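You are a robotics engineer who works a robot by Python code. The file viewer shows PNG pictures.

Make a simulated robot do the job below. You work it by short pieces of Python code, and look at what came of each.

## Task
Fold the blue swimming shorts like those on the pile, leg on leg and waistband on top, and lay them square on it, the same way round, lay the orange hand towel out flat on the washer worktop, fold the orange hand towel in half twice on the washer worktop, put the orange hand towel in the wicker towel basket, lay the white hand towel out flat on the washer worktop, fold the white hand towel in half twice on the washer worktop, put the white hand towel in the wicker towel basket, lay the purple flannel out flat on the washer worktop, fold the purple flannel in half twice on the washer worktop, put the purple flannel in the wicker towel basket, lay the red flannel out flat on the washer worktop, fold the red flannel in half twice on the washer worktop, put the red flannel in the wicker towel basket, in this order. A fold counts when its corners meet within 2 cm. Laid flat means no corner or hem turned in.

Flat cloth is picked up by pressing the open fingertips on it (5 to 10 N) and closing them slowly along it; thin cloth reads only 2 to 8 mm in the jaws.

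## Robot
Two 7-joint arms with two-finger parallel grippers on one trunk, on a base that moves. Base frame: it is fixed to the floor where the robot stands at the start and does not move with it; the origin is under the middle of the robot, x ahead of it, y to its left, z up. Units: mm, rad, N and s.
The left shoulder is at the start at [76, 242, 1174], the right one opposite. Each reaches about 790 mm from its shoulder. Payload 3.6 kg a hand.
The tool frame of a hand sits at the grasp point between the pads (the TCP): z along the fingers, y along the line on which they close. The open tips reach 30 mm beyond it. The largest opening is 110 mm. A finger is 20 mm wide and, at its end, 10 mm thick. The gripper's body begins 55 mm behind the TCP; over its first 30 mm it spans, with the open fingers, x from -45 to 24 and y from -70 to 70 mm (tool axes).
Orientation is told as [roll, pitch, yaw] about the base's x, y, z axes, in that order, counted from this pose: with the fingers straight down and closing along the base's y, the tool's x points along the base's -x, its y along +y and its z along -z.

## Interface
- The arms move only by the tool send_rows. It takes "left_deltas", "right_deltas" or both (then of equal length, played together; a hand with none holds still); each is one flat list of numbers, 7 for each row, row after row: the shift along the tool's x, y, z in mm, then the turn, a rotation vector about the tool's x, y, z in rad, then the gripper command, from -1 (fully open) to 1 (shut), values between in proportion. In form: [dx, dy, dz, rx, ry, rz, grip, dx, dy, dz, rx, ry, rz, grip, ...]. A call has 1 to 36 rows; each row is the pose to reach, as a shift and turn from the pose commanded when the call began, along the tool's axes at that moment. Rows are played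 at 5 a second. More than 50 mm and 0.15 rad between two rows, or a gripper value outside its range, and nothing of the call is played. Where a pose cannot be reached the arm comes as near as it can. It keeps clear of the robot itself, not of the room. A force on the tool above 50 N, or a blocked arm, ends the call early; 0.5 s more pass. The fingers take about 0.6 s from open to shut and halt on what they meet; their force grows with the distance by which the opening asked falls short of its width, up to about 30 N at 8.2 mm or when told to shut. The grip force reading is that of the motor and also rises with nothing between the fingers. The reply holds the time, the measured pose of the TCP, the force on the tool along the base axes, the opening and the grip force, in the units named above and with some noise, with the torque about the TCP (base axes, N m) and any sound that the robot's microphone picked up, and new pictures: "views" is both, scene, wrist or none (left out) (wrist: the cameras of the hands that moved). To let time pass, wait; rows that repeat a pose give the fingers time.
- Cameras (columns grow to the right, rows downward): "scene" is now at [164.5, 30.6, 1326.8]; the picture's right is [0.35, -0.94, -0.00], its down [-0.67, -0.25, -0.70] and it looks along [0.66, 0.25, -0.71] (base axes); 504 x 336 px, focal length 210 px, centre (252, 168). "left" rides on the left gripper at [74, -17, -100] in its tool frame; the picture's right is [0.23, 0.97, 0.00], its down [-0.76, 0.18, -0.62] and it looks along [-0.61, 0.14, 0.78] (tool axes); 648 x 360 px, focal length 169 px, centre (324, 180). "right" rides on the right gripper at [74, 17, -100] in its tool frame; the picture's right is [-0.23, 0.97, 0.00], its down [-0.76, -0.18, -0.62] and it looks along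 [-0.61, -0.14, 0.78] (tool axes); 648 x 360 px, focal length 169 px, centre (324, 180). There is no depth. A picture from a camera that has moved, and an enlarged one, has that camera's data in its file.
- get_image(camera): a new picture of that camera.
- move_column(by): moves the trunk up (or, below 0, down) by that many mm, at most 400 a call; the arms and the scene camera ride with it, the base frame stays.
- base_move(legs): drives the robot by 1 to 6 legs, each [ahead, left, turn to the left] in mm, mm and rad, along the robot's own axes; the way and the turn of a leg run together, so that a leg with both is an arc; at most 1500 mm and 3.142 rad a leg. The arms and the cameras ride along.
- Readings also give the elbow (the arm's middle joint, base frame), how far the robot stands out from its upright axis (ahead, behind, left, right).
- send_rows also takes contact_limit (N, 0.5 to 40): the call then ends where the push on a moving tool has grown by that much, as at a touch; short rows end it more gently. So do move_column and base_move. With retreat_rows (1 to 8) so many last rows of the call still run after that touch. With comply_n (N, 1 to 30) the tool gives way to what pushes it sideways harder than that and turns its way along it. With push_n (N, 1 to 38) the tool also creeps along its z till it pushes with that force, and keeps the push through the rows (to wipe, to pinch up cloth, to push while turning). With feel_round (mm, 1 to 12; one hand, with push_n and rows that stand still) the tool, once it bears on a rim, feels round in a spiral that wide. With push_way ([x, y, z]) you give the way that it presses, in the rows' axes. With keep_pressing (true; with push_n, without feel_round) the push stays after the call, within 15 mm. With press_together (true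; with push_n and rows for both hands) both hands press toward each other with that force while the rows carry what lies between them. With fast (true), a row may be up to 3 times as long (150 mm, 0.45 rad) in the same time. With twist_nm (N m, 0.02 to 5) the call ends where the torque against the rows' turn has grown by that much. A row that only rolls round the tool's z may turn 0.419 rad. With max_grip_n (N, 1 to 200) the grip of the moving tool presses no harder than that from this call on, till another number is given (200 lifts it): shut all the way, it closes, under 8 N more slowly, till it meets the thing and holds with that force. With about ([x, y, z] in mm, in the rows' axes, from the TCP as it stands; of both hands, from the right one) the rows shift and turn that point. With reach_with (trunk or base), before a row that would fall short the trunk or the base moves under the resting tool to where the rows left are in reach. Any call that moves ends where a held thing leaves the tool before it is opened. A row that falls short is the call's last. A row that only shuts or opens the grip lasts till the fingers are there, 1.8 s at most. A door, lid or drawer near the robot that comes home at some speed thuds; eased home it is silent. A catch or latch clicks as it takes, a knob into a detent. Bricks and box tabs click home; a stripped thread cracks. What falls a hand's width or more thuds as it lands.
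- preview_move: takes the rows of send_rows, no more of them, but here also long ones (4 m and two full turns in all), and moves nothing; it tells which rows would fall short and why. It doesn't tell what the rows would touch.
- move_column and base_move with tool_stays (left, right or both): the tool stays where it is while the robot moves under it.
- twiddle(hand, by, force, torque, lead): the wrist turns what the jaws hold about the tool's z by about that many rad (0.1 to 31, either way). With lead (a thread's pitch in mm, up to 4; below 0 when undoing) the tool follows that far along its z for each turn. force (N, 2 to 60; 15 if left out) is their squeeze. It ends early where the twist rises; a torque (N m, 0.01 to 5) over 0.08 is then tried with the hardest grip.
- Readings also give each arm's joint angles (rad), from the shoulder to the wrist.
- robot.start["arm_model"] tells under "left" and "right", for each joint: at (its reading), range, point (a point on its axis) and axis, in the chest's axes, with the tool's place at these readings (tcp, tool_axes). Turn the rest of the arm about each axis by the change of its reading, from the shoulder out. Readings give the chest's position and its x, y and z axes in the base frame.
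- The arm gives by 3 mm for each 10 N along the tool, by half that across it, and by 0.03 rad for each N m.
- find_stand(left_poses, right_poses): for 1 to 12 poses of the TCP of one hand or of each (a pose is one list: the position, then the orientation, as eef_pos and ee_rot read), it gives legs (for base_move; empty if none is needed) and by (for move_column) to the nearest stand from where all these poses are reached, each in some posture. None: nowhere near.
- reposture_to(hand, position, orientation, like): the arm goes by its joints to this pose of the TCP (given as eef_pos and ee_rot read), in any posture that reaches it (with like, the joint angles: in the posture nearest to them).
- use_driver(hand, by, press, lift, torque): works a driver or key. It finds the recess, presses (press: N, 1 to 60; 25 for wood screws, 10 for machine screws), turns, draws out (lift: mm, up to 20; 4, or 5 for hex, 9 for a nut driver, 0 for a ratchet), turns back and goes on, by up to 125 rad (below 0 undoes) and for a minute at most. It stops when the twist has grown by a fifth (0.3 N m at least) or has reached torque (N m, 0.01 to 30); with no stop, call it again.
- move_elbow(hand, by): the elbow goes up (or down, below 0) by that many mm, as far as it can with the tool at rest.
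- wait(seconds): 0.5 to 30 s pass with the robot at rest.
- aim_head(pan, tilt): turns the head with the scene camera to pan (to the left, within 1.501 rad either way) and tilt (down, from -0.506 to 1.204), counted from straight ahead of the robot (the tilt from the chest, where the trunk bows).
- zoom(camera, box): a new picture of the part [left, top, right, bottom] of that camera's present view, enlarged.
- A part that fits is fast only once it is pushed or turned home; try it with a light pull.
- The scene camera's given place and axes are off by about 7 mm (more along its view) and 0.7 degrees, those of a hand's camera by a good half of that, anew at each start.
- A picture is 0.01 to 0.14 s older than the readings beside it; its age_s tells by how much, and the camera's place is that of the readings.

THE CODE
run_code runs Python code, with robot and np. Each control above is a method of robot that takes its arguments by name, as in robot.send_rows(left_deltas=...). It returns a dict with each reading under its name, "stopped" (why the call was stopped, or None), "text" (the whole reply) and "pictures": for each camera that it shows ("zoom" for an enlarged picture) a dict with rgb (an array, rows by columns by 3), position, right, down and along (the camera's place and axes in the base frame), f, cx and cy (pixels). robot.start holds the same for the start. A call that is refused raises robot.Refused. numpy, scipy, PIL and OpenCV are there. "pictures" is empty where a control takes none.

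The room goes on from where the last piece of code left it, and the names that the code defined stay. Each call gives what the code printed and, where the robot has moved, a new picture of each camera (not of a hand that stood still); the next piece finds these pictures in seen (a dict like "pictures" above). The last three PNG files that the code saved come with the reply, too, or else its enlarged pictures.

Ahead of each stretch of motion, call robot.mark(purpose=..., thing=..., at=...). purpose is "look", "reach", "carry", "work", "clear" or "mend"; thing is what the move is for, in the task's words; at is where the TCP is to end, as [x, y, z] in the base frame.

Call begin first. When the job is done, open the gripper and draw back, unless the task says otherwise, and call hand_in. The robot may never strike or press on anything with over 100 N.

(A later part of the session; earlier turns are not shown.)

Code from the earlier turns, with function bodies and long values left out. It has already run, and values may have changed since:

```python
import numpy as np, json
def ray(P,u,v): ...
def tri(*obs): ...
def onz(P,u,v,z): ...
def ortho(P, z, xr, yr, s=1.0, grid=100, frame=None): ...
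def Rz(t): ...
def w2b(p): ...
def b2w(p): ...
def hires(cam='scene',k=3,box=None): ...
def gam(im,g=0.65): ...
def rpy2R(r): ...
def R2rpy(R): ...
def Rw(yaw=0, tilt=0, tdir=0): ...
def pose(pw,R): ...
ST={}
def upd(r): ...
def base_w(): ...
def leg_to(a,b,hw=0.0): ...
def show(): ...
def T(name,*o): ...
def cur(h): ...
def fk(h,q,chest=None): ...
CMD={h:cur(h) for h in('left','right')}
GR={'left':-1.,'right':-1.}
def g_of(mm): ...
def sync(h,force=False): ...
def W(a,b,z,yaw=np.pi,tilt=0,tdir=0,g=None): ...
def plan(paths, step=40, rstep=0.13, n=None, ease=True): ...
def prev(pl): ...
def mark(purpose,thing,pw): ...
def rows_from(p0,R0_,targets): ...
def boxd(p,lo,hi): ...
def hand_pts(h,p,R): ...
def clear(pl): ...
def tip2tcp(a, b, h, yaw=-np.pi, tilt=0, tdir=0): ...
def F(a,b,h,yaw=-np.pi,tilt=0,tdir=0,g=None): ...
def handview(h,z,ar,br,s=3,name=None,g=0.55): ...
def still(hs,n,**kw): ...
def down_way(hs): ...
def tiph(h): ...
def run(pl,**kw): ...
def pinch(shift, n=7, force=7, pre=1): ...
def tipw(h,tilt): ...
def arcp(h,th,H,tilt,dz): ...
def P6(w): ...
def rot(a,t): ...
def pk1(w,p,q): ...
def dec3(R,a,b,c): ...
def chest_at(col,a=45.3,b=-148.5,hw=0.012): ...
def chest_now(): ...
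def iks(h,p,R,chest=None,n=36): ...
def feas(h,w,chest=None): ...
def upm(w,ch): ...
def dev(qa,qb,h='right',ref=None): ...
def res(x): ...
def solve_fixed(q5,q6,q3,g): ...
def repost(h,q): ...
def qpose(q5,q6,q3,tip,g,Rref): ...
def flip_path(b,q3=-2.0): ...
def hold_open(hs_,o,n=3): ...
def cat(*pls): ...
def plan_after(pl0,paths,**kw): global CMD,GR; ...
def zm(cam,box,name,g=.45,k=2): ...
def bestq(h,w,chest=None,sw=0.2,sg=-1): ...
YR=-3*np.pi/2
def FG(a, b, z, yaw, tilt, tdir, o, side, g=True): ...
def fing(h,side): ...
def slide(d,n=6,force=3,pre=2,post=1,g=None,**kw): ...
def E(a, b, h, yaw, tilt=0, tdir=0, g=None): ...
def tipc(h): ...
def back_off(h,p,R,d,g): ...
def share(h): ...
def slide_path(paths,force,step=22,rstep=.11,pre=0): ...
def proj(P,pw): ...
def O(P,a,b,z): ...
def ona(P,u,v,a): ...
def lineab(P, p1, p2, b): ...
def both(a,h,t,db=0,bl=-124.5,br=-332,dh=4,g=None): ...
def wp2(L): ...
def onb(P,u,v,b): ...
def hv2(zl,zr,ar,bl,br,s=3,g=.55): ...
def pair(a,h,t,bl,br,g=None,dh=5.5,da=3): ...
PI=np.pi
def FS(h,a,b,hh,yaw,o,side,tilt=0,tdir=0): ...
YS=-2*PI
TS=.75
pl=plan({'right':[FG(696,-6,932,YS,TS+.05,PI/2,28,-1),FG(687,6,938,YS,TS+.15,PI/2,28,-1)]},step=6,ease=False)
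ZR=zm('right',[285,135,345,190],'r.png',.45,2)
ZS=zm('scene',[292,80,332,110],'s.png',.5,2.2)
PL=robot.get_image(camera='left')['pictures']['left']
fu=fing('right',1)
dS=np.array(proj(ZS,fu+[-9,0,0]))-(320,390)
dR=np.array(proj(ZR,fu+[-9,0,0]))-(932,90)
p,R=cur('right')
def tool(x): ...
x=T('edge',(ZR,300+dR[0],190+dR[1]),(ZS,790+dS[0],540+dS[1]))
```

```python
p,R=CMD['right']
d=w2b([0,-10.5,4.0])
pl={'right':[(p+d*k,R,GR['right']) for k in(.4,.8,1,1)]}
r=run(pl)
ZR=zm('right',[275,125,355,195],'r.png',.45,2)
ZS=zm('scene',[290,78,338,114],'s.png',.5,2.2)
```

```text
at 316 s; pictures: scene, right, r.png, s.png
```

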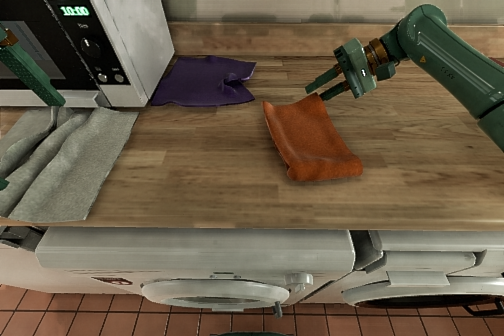

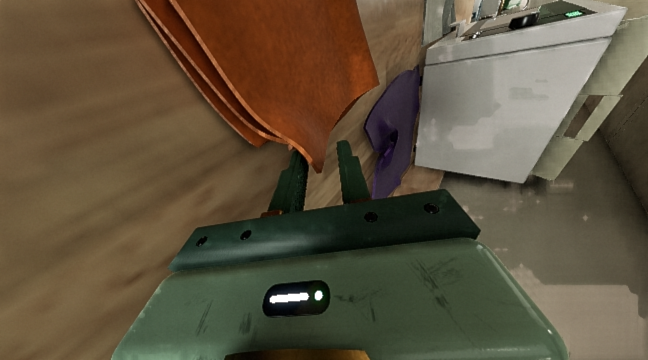

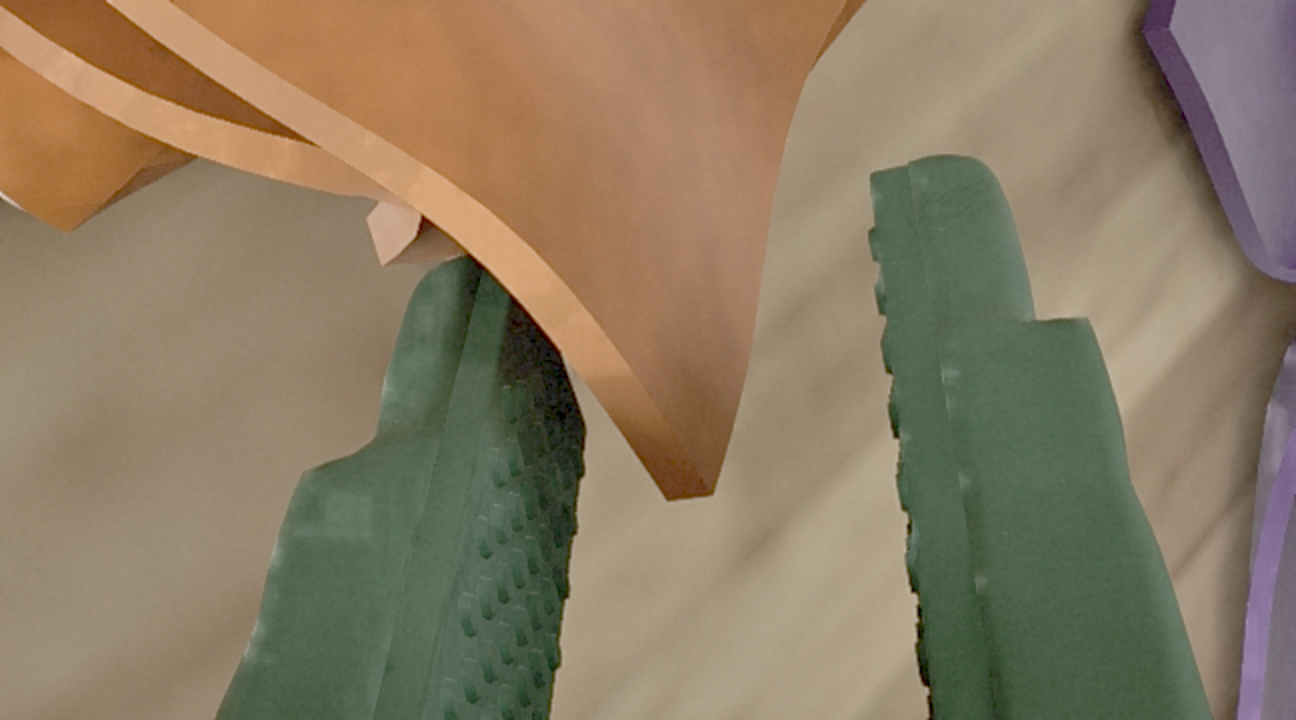

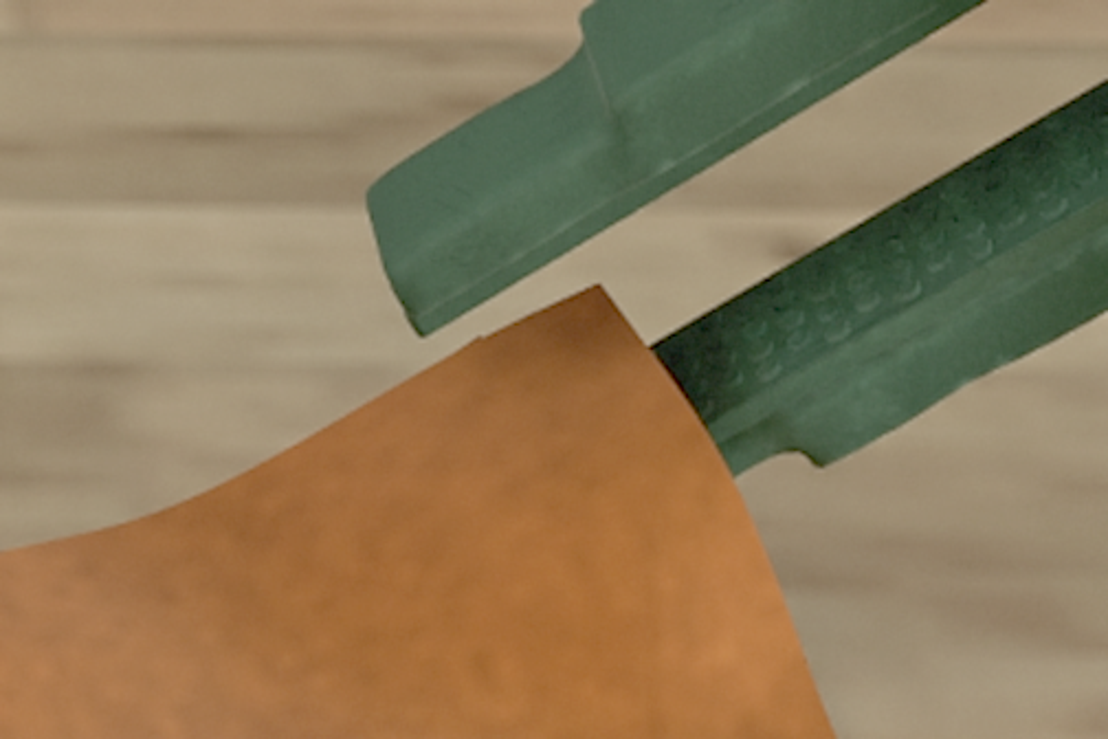

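```python
fu=fing('right',1);dS=np.array(proj(ZS,fu+[-9,0,0]))-(423,337);dR=np.array(proj(ZR,fu+[-9,0,0]))-(871,173)
p,R=cur('right')
x=T('top',(ZR,713+dR[0],494+dR[1]),(ZS,599+dS[0],284+dS[1]));print(tool(x))
zs=tool(ona(ZS,479+dS[0],337+dS[1],x[0]+5));print(zs)
back=float(np.clip(30-zs[2]+3,0,9));print(back)
p,R=CMD['right'];d=-R[:,2]*back
r=run({'right':[(p+d*k,R,GR['right']) for k in(.5,1,1)]})
ZR=zm('right',[275,125,355,195],'r.png',.45,2)
ZS=zm('scene',[290,78,338,114],'s.png',.5,2.2)
```

```text
top [695. -10. 961.] [0.1 0.1]
[-7.5 -3.  13.4]
[-12.5  -4.2  28. ]
5.0
at 317 s; pictures: scene, right, r.png, s.png
```

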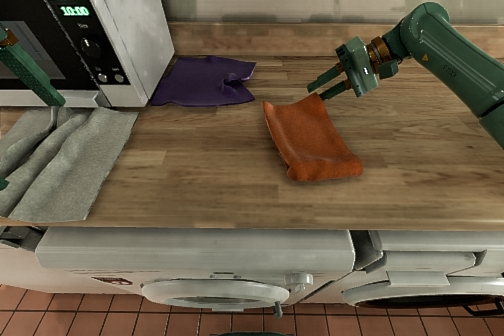

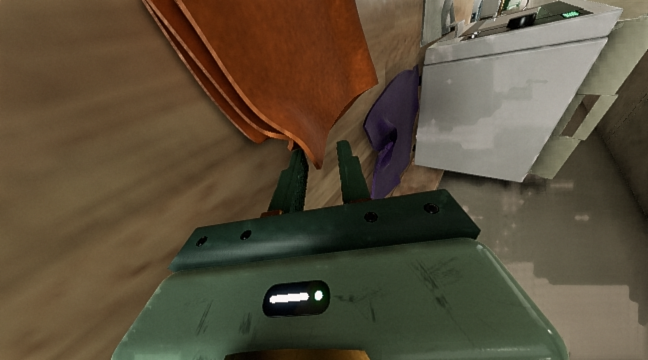

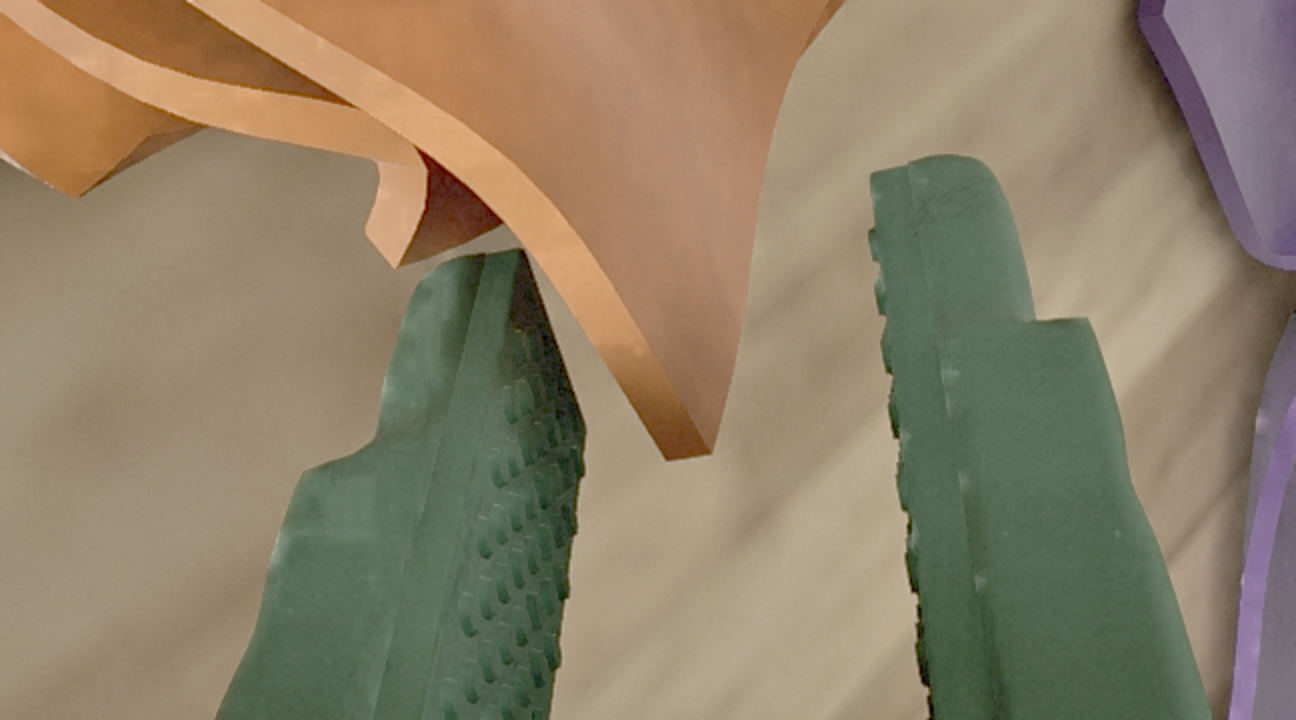

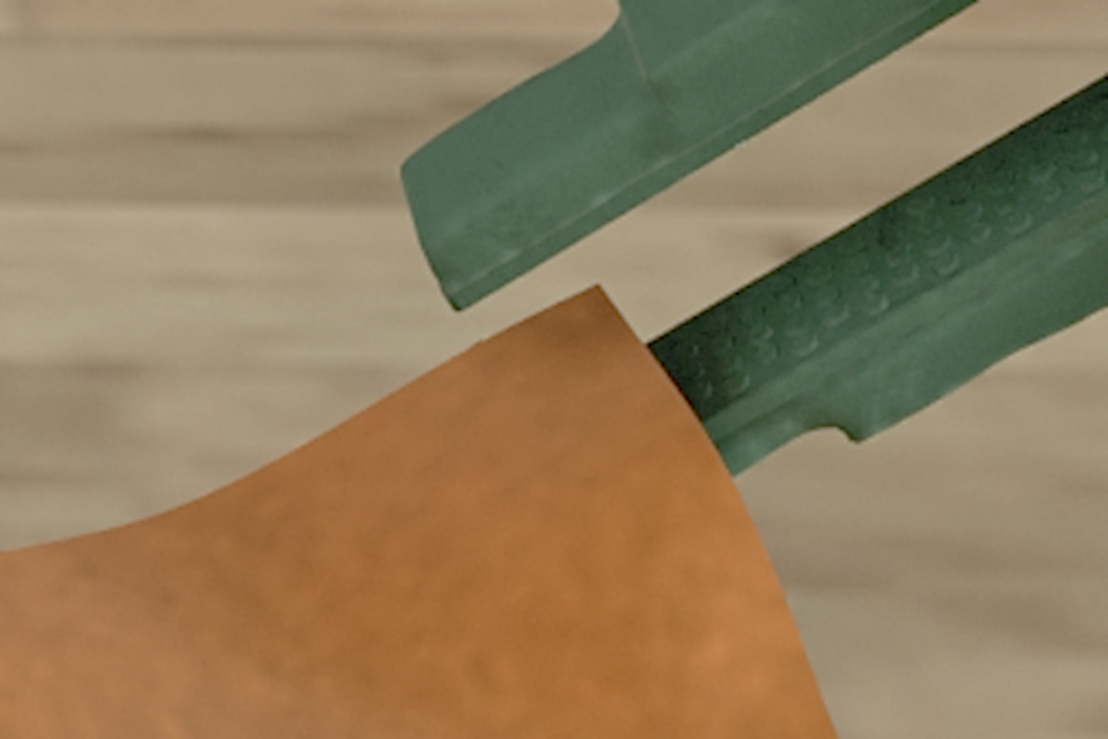

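```python
p,R=CMD['right'];q=p+R@np.array([-2,-3,1.5])
r=run({'right':[(p+(q-p)*.6,R,g_of(18)),(q,R,g_of(8)),(q,R,1.),(q,R,1.)]});print(ST['right_opening'],ST['right_finger_force'])
t=tipc('right')
pl=plan({'right':[E(t[0]-4,t[1]+15,t[2]+40,YS,TS+.15,PI/2)]},step=14)
r=run(pl);show()
ZR=zm('right',[220,60,420,220],'r.png',.45,2)
ZS=zm('scene',[255,60,385,190],'s.png',.5,2.2)
```

```text
4.2 27.7
t 319.4 stopped None base [3.28490e+01 1.42303e+02 9.00000e-03] chest [ 124.  144. 1098.] pitch 0.241 travel [-211.0, 552.0]
left [ 406.8  400.1 1102. ] z [ 0.1  -0.   -0.99] y [ 0.99 -0.    0.1 ] F [ 0.2 -0.1  0.1] open 108.3 gf 0.1 elb [ 255.  648. 1222.] q [2.695, 1.08, -1.805, 2.239, 2.862, -2.115, 0.307]
right [ 686.3   -7.6 1010.8] z [ 0.01  0.79 -0.62] y [0.   0.62 0.79] F [-0.   0.2  0.3] open 4.2 gf 28.1 elb [ 417. -247. 1065.] q [1.663, 0.588, -1.129, 1.075, 2.604, -1.682, 0.976]
at 319 s; pictures: scene, right, r.png, s.png
```

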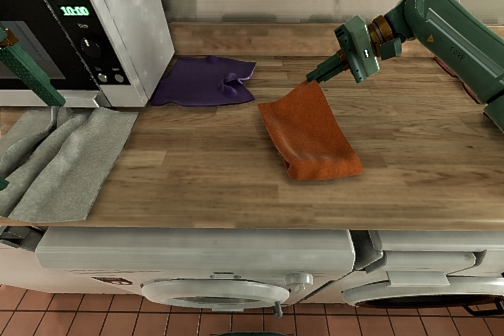

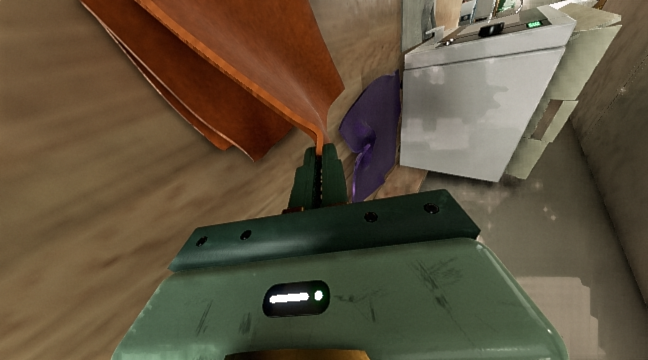

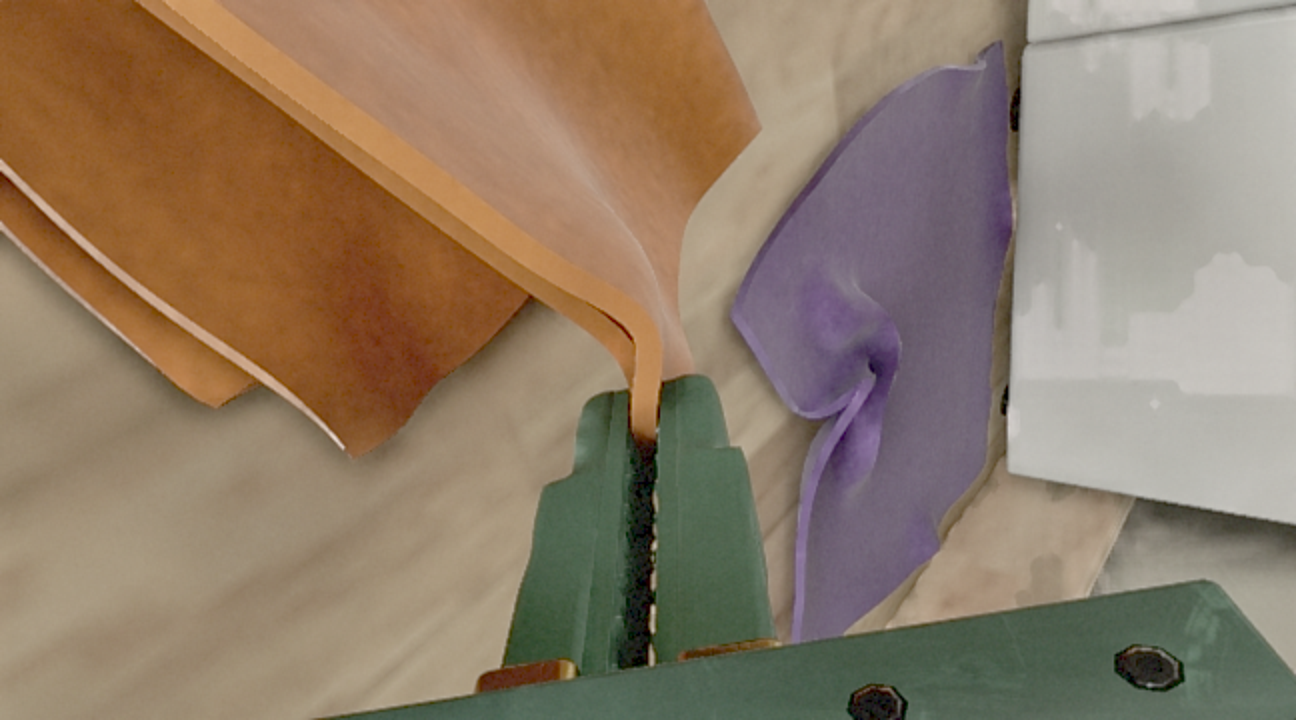

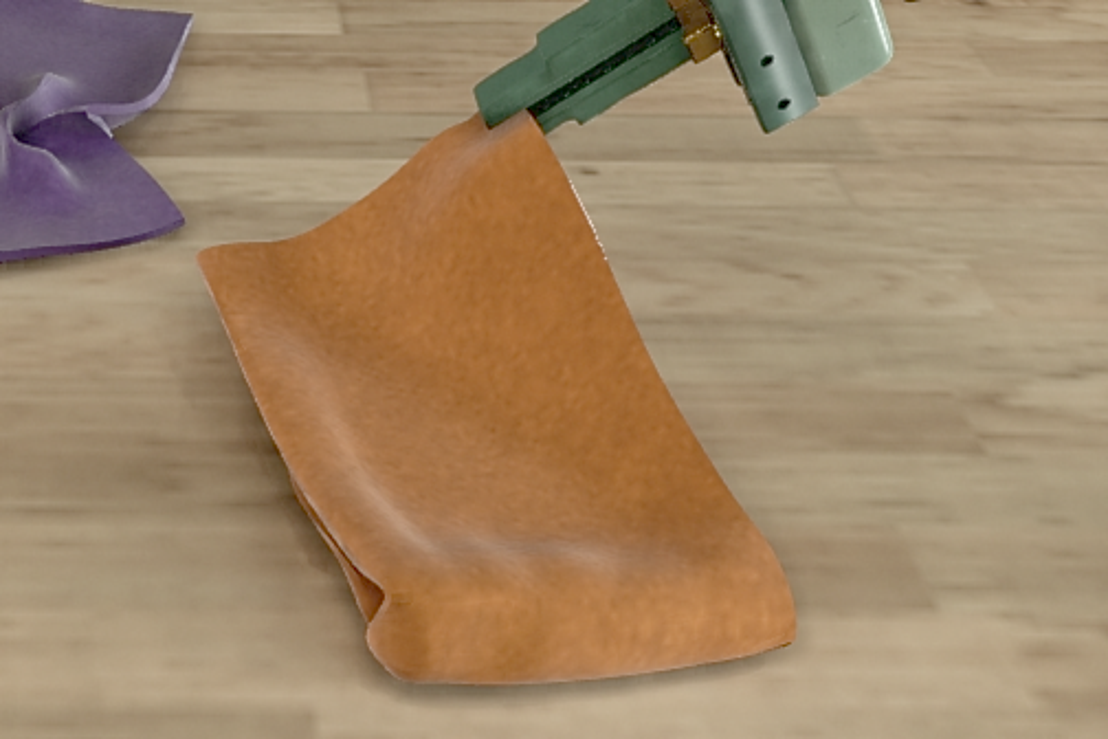

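```python
t=tipc('right');print(t)
pl=plan({'right':[E(690,0,34,YS,1.0,PI/2)]},step=14)
r=run(pl);fl=fing('right',-1);print(fl)
pl=plan({'right':[FG(fl[0],fl[1],fl[2],YS,1.0,PI/2,24,-1),FG(fl[0],fl[1]-7,fl[2]+2,YS,1.0,PI/2,24,-1)]},n=5,ease=False)
r=run(pl);print(fing('right',-1))
ZR=zm('right',[265,115,365,195],'r.png',.45,2)
ZS=zm('scene',[286,78,340,118],'s.png',.5,2.2)
```

```text
[686.4  16.   84.3]
[ 6.902e+02 -8.000e-01  9.409e+02]
[690.6  -7.1 943.5]
at 323 s; pictures: scene, right, r.png, s.png
```

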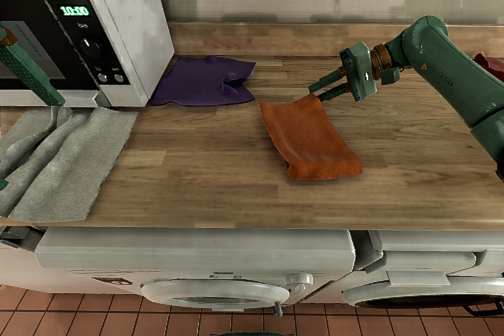

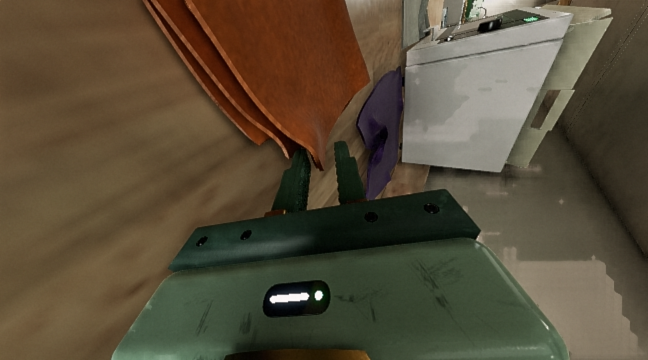

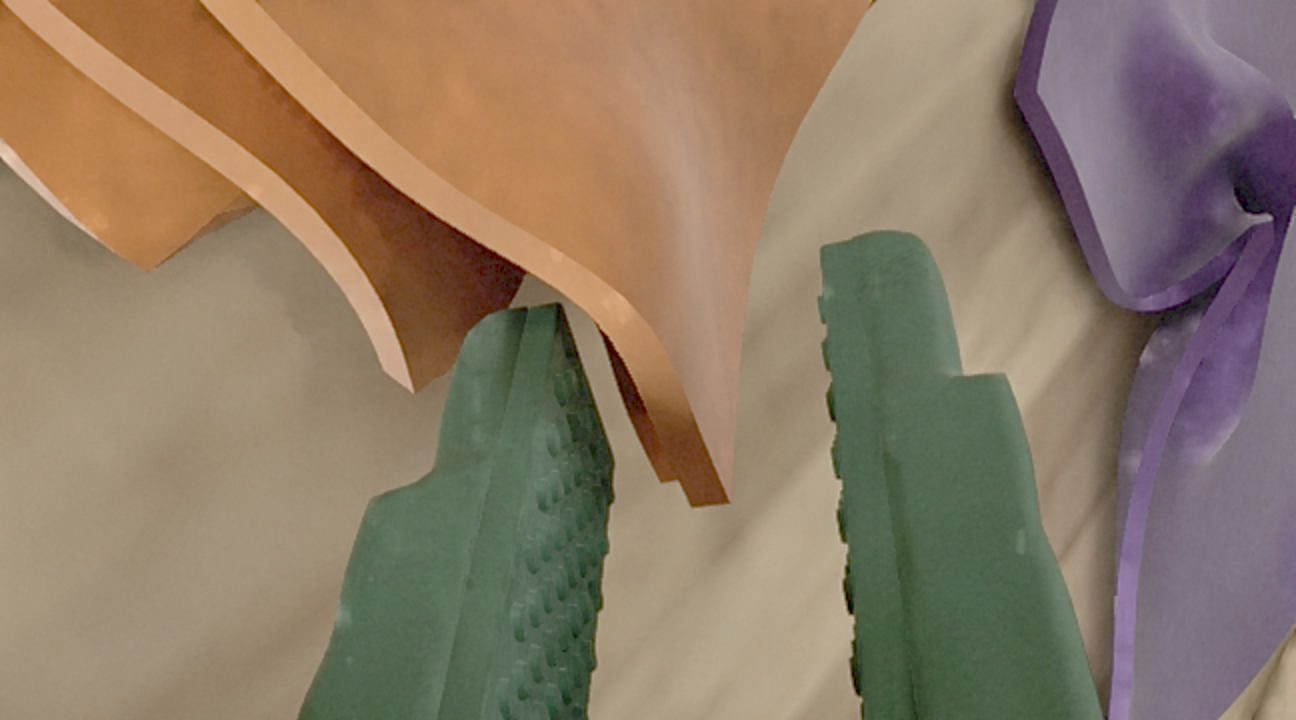

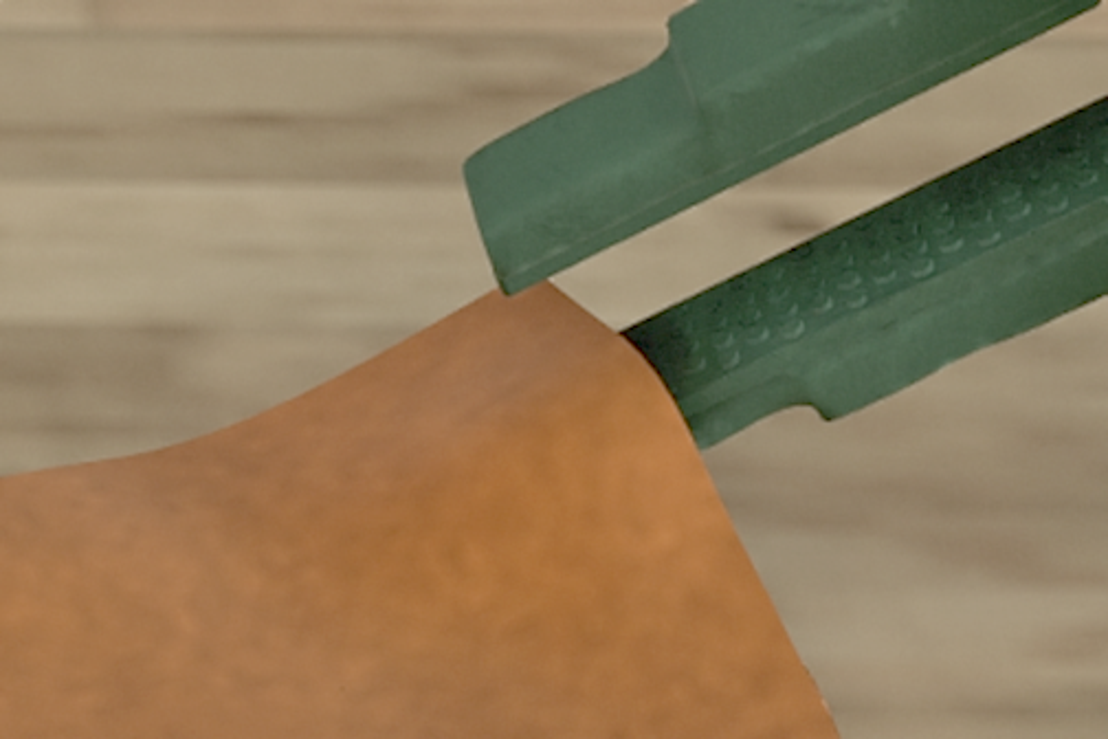

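```python
fu=fing('right',1);dS=np.array(proj(ZS,fu+[-9,0,0]))-(506,296);dR=np.array(proj(ZR,fu+[-9,0,0]))-(821,246);print(dS,dR)
p,R=cur('right')
x=T('top',(ZR,730+dR[0],502+dR[1]),(ZS,546+dS[0],274+dS[1]));print(tool(x))
x2=T('edge',(ZR,622+dR[0],292+dR[1]),(ZS,650+dS[0],362+dS[1]));print(tool(x2))
def ony(P,u,v,y):
    o,d=ray(P,u,v);o=R.T@(o-p);d=R.T@d;return (o+d*(y-o[1])/d[1]).round(1)
for y in(-2,-5,-8): print(y,'second corner',ony(ZR,678+dR[0],480+dR[1],y),'second edge',ony(ZR,615+dR[0],345+dR[1],y))
for a in(tool(x)[0]-3,tool(x)[0]-7):
    o,d=ray(ZR,678+dR[0],480+dR[1]);o=R.T@(o-p);d=R.T@d;print((o+d*(a-o[0])/d[0]).round(1))
```

```text
[ 43.42951144 -50.36243678] [17.24643631 -9.63486786]
top [705.  -6. 954.] [0.7 0.7]
[-13.9  -2.4  25.8]
edge [677. -13. 957.] [1. 1.]
[14.1 -4.2 17.7]
-2 second corner [ 5.5 -2.   1.3] second edge [23. -2. -7.]
-5 second corner [-5.3 -5.  17.7] second edge [15. -5.  8.]
-8 second corner [-16.   -8.   34.1] second edge [ 7.  -8.  23.1]
[-16.9  -8.2  35.4]
[-20.9  -9.3  41.5]
at 323 s; pictures: none, as the robot has not moved
```

```python
p,R=cur('right');R2=R@rot([0,1,0],.28);tip=p+R@np.array([-1.0,-5.5,28.2]);q=tip-30*R2[:,2]
Rm=R@rot([0,1,0],.14);qm=p+R@np.array([-.5,-2.7,29.1])-30*Rm[:,2]
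pl={'right':[(qm,Rm,g_of(22)),(q,R2,g_of(18)),(q,R2,g_of(12)),(q,R2,1.),(q,R2,1.)]}
if prev(pl):
    r=run(pl);print(ST['right_opening'],ST['right_finger_force'])
    d=w2b([-2,10,28])
    r=run({'right':[(q+d*k,R2,1.) for k in(.3,.7,1,1)]});print(ST['right_opening'],ST['right_finger_force'])
    ZR=zm('right',[245,90,385,200],'r.png',.45,2)
    ZS=zm('scene',[280,70,346,120],'s.png',.5,2.2)
```

```text
5 rows: right hand would fall short: row 2, 3, 4, 5 (row 2: joint 5 at its end (1 is at the shoulder); short by 2.0 mm and 0.052 rad; the last pose is in reach with the trunk moved by -50.0 mm; with reach_with the robot looks for a place from which the rows are in reach)
at 323 s; pictures: scene
```

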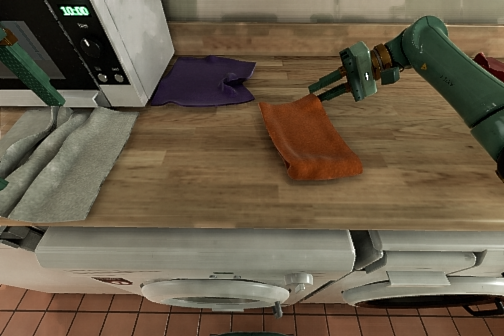

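```python
p,R=cur('right');R2=R@rot([0,1,0],.16);tip=p+R@np.array([-4.0,-5.5,29.0]);q=tip-30*R2[:,2]
Rm=R@rot([0,1,0],.08);qm=p+R@np.array([-2,-2.7,29.5])-30*Rm[:,2]
pl={'right':[(qm,Rm,g_of(22)),(q,R2,g_of(18)),(q,R2,g_of(12)),(q,R2,1.),(q,R2,1.)]}
if prev(pl):
    r=run(pl);print(ST['right_opening'],ST['right_finger_force'])
    d=w2b([-4,10,28])
    r=run({'right':[(q+d*k,R2,1.) for k in(.3,.7,1,1)]});print(ST['right_opening'],ST['right_finger_force'])
    ZR=zm('right',[245,90,385,200],'r.png',.45,2)
    ZS=zm('scene',[280,70,346,120],'s.png',.5,2.2)
```

```text
5 rows: every row is in reach
2.5 30.2
2.5 30.0
at 325 s; pictures: scene, right, r.png, s.png
```

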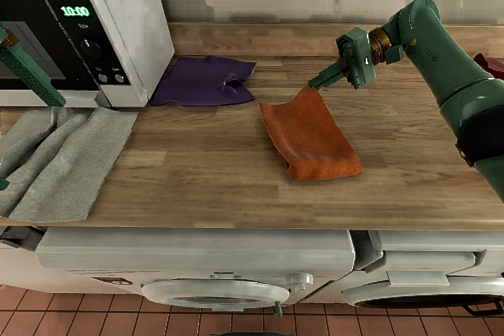

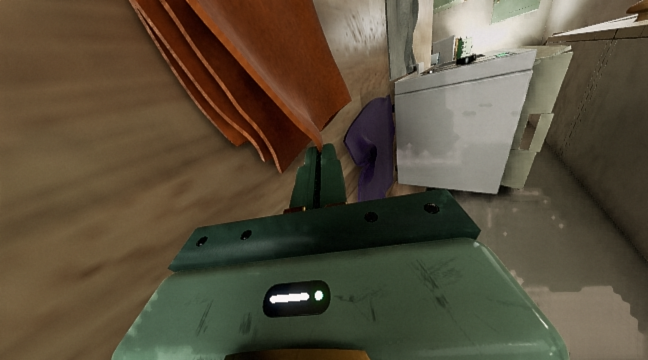

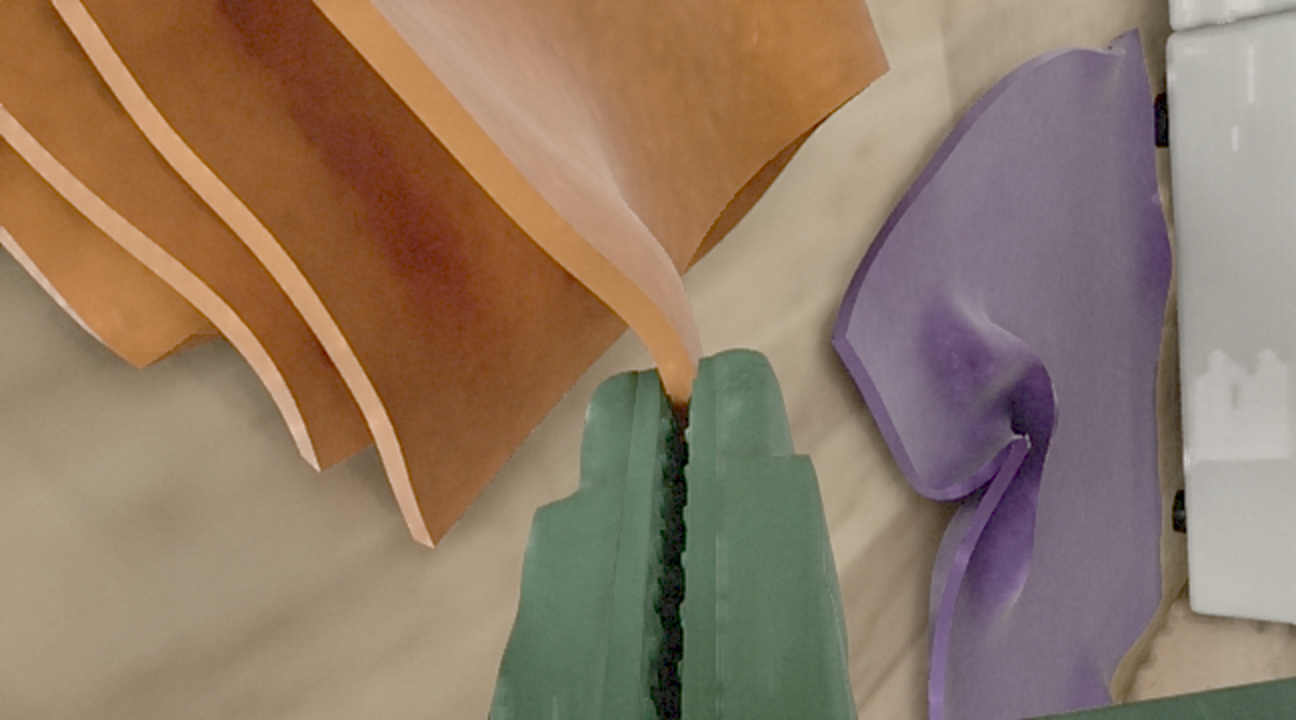

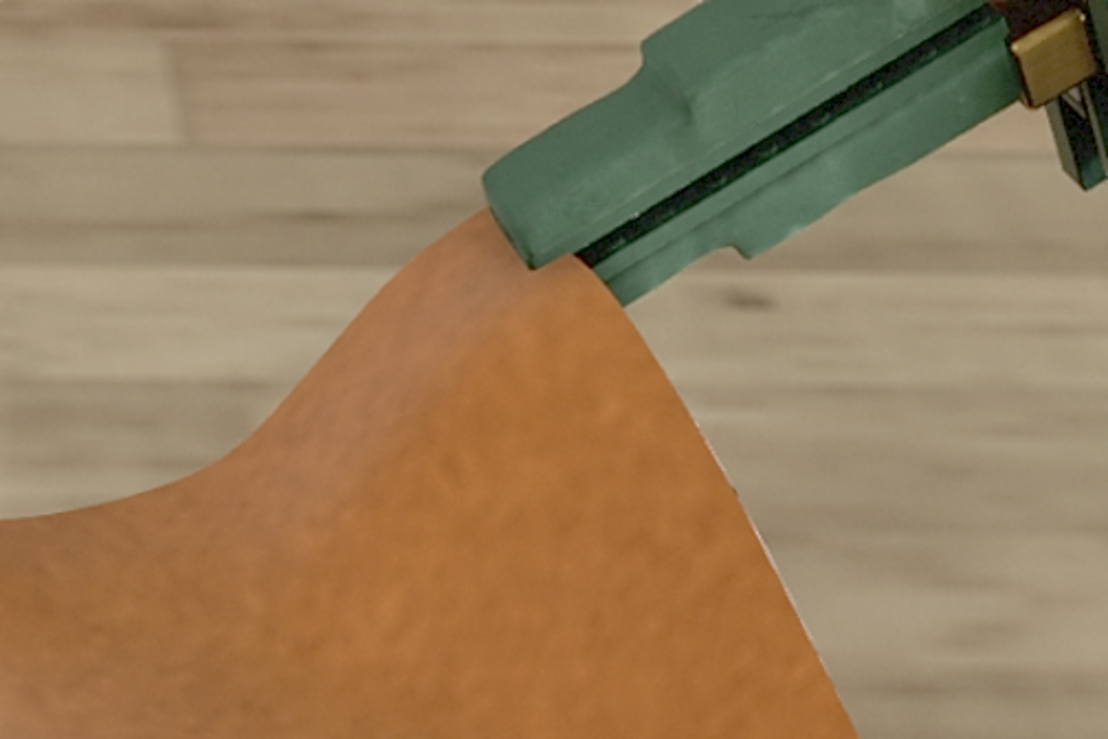

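```python
p,R=CMD['right'];print(tipc('right'))
q=p+w2b([1,-9,-26])
r=run({'right':[(p+(q-p)*k,R,1.) for k in(.4,.8,1)]});print(tipc('right'))
q1=q+R[:,1]*7;q2=q1+w2b([-8,17,-1])
r=run({'right':[(q+R[:,1]*4,R,g_of(13)),(q1,R,g_of(17))]+[(q1+(q2-q1)*k,R,g_of(17)) for k in(.4,.8,1)]})
ZR=zm('right',[265,110,375,200],'r.png',.45,2)
ZS=zm('scene',[280,70,346,120],'s.png',.5,2.2)
```

```text
[690.8   6.   69.7]
[692.3  -2.8  44.2]
at 328 s; pictures: scene, right, r.png, s.png
```

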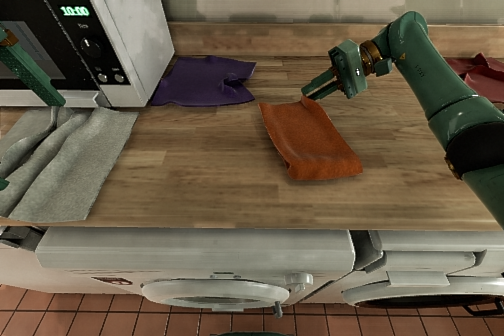

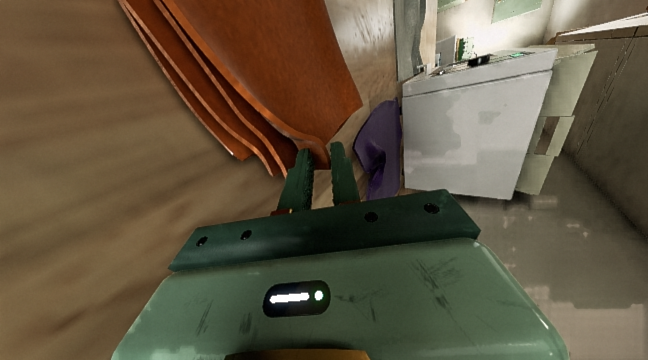

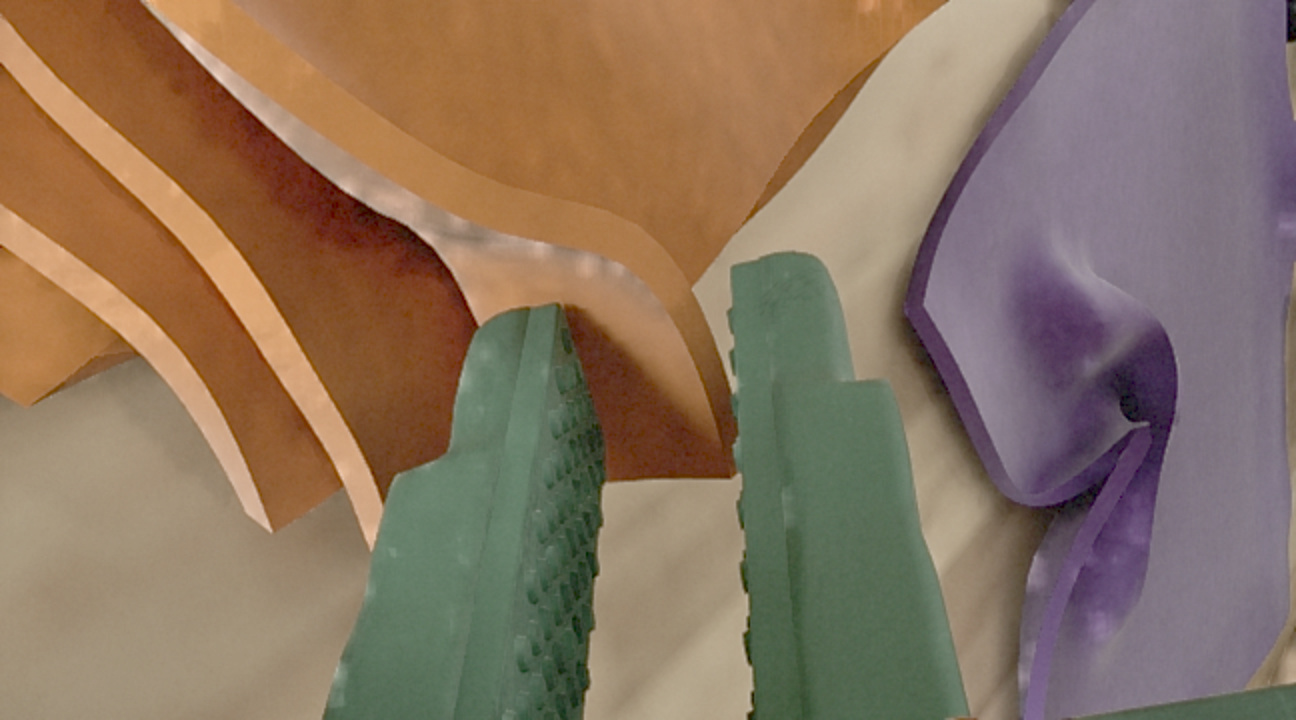

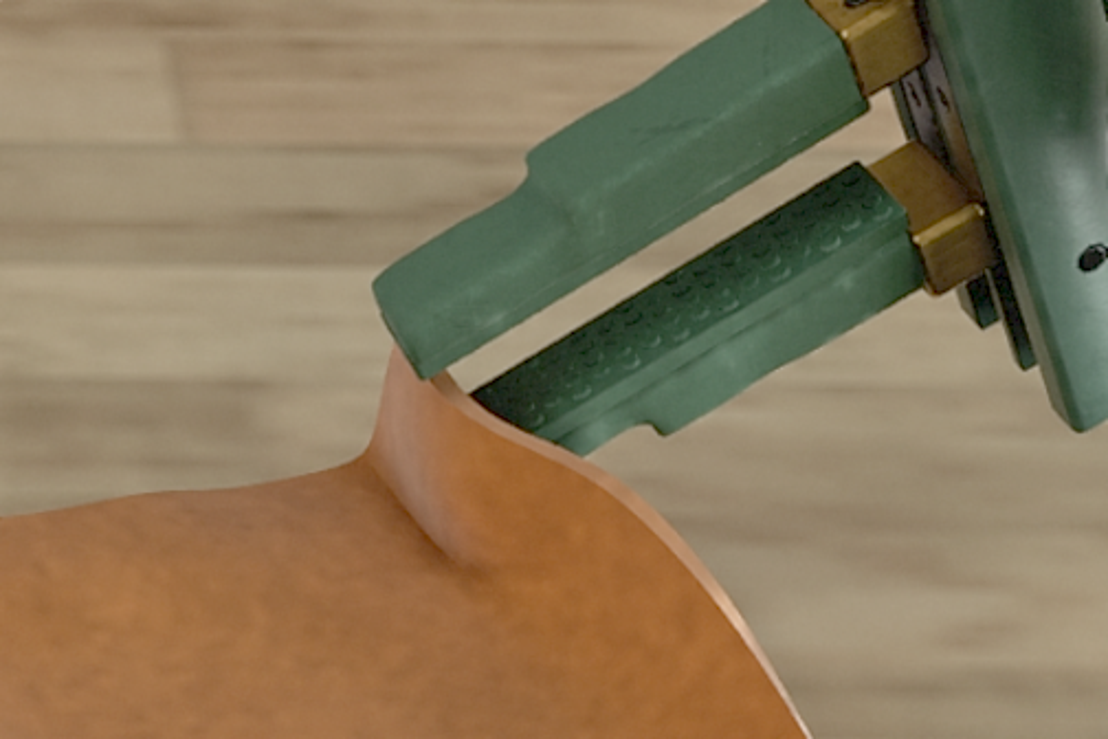

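```python
fl=fing('right',-1);print(fl)
R0_=CMD['right'][1]
def Rpose(R,tipw,o,side): 
    return dict(p=np.array(tipw)-b2w(R@np.array([0,side*o/2,30.])),R=R,g=g_of(o))
Rv=Rw(YS,.35,PI/2)
pl=plan({'right':[Rpose(R0_,[fl[0]+2,fl[1]-3,fl[2]+2],36,-1),Rpose(Rv,[fl[0]+4,fl[1]-3,fl[2]+1],36,-1),Rpose(Rv,[fl[0]+4,fl[1]-3,939],34,-1)]},step=8,rstep=.11)
if prev(pl):
    r=run(pl);print(fing('right',-1),fing('right',1),ST['right_ft_force'])
    ZR=zm('right',[255,100,385,200],'r.png',.45,2)
    ZS=zm('scene',[280,70,346,120],'s.png',.5,2.2)
```

```text
[683.9  13.  949.1]
11 rows: every row is in reach
[689.    9.6 939.5] [689.1  43.  951.8] [0.3, 0.3, 0.7]
at 330 s; pictures: scene, right, r.png, s.png
```

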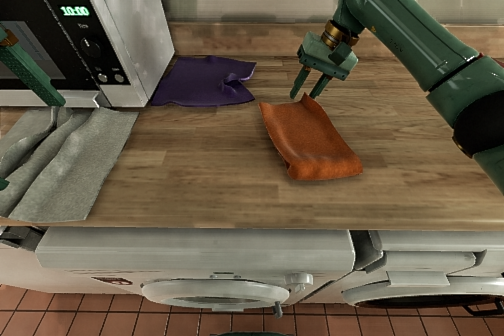

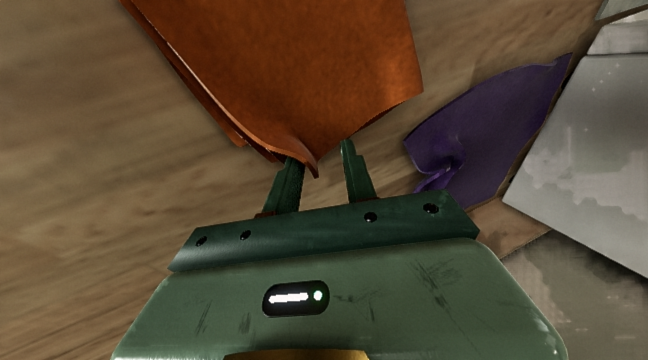

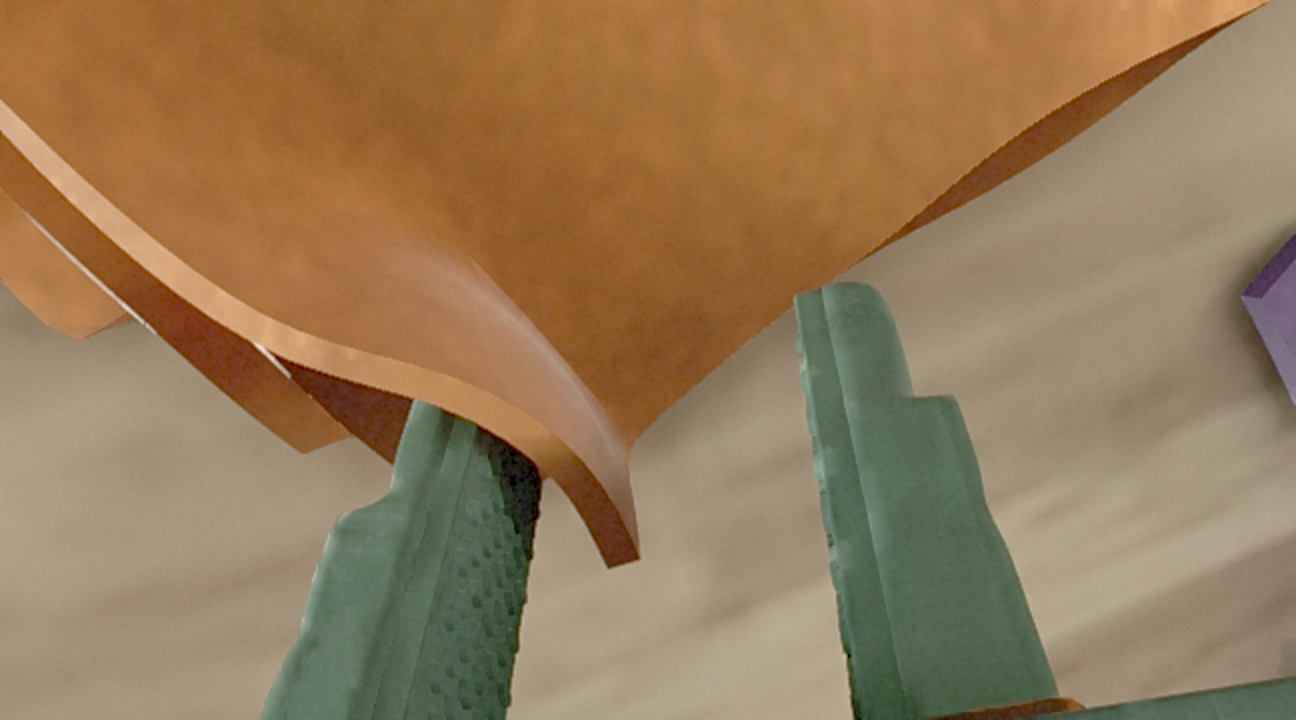

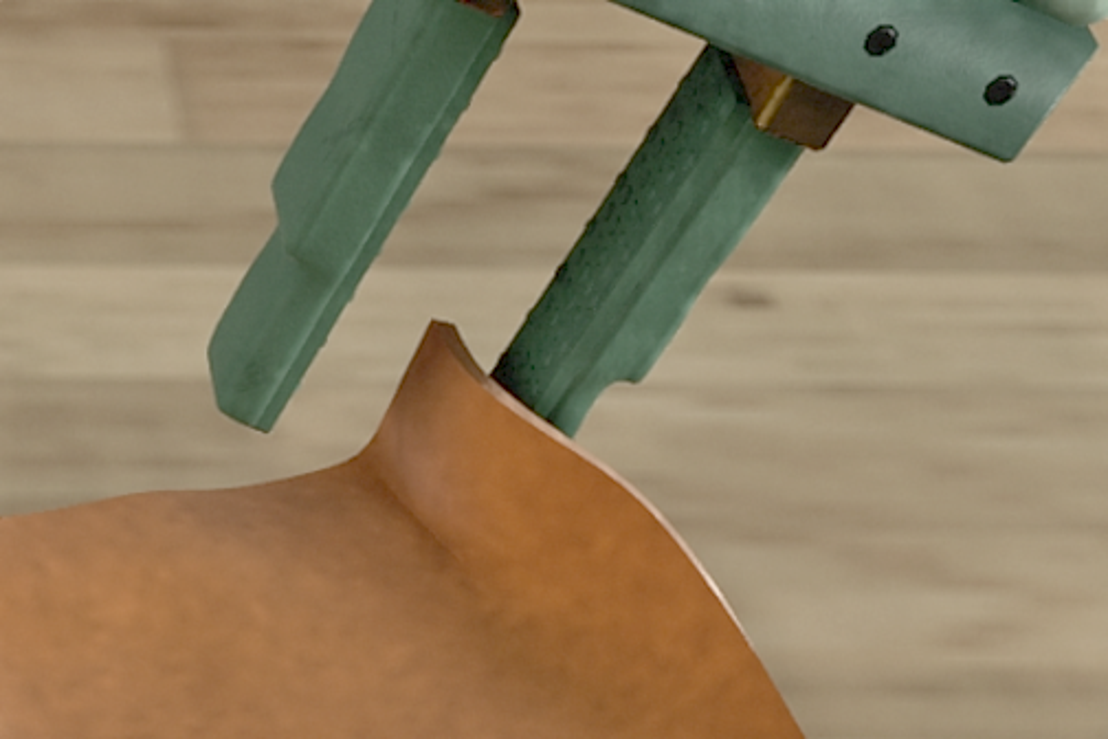

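```python
pl=plan({'right':[Rpose(Rv,[689,15,938],6,-1)]},n=4,ease=False);p,R,g=pl['right'][-1];pl['right']+=[(p,R,1.)]*2
r=run(pl);print(ST['right_opening'],ST['right_finger_force'])
if 1.5<ST['right_opening']<3.6:
    pl=plan({'right':[E(670,25,110,YS+.2,.35,PI/2),E(560,40,250,YR,.45,PI/2)]},step=30)
    if prev(pl) and clear(pl):
        r=run(pl);show()
        gam(hires('scene',2)['rgb'],.7).save('s.png')
```

```text
2.8 30.5
15 rows: every row is in reach
clearances {('right', 'cupboard'): -1}
at 332 s; pictures: scene, right
```

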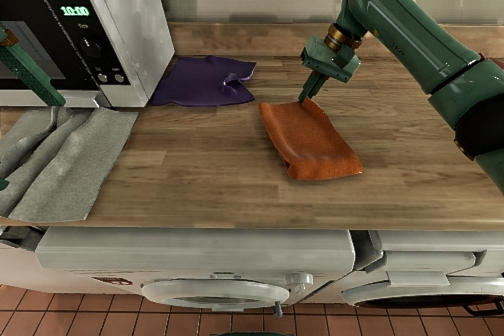

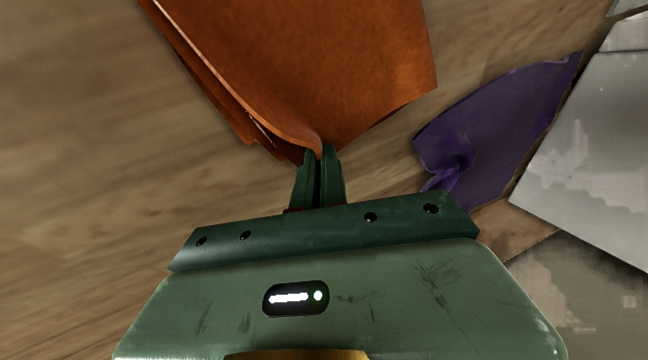

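```python
pl=plan({'right':[E(640,28,85,YS+.3,.35,PI/2),E(530,50,190,YR,.5,PI/2)]},step=30)
if prev(pl) and clear(pl):
    r=run(pl)
    r=upd(robot.move_column(by=350,tool_stays='left'));print(r['stopped']);sync('left',True);sync('right',True);show()
    r=upd(robot.aim_head(pan=0,tilt=0.8))
    gam(hires('scene',3)['rgb'],.7).save('s.png')
```

```text
14 rows: every row is in reach
clearances {}
None
t 340.9 stopped None base [3.28490e+01 1.42303e+02 9.00000e-03] chest [  42.  144. 1449.] pitch 0.013 travel [-561.0, 202.0]
left [ 406.6  400.1 1101.2] z [ 0.1   0.   -0.99] y [ 0.99 -0.01  0.1 ] F [-0.1 -0.2  0.1] open 108.3 gf 0.0 elb [ 261.  625. 1421.] q [1.51, 0.951, -2.039, 2.051, 1.517, -1.288, 0.007]
right [ 530.7   36.3 1474.7] z [ 0.    0.48 -0.88] y [-1.    0.01 -0.  ] F [ 0.4  0.3 -0.3] open 2.8 gf 30.3 elb [ 343. -227. 1502.] q [1.726, 0.517, -1.152, 1.344, 2.599, -2.056, 0.086]
at 344 s; pictures: scene, right, s.png
```

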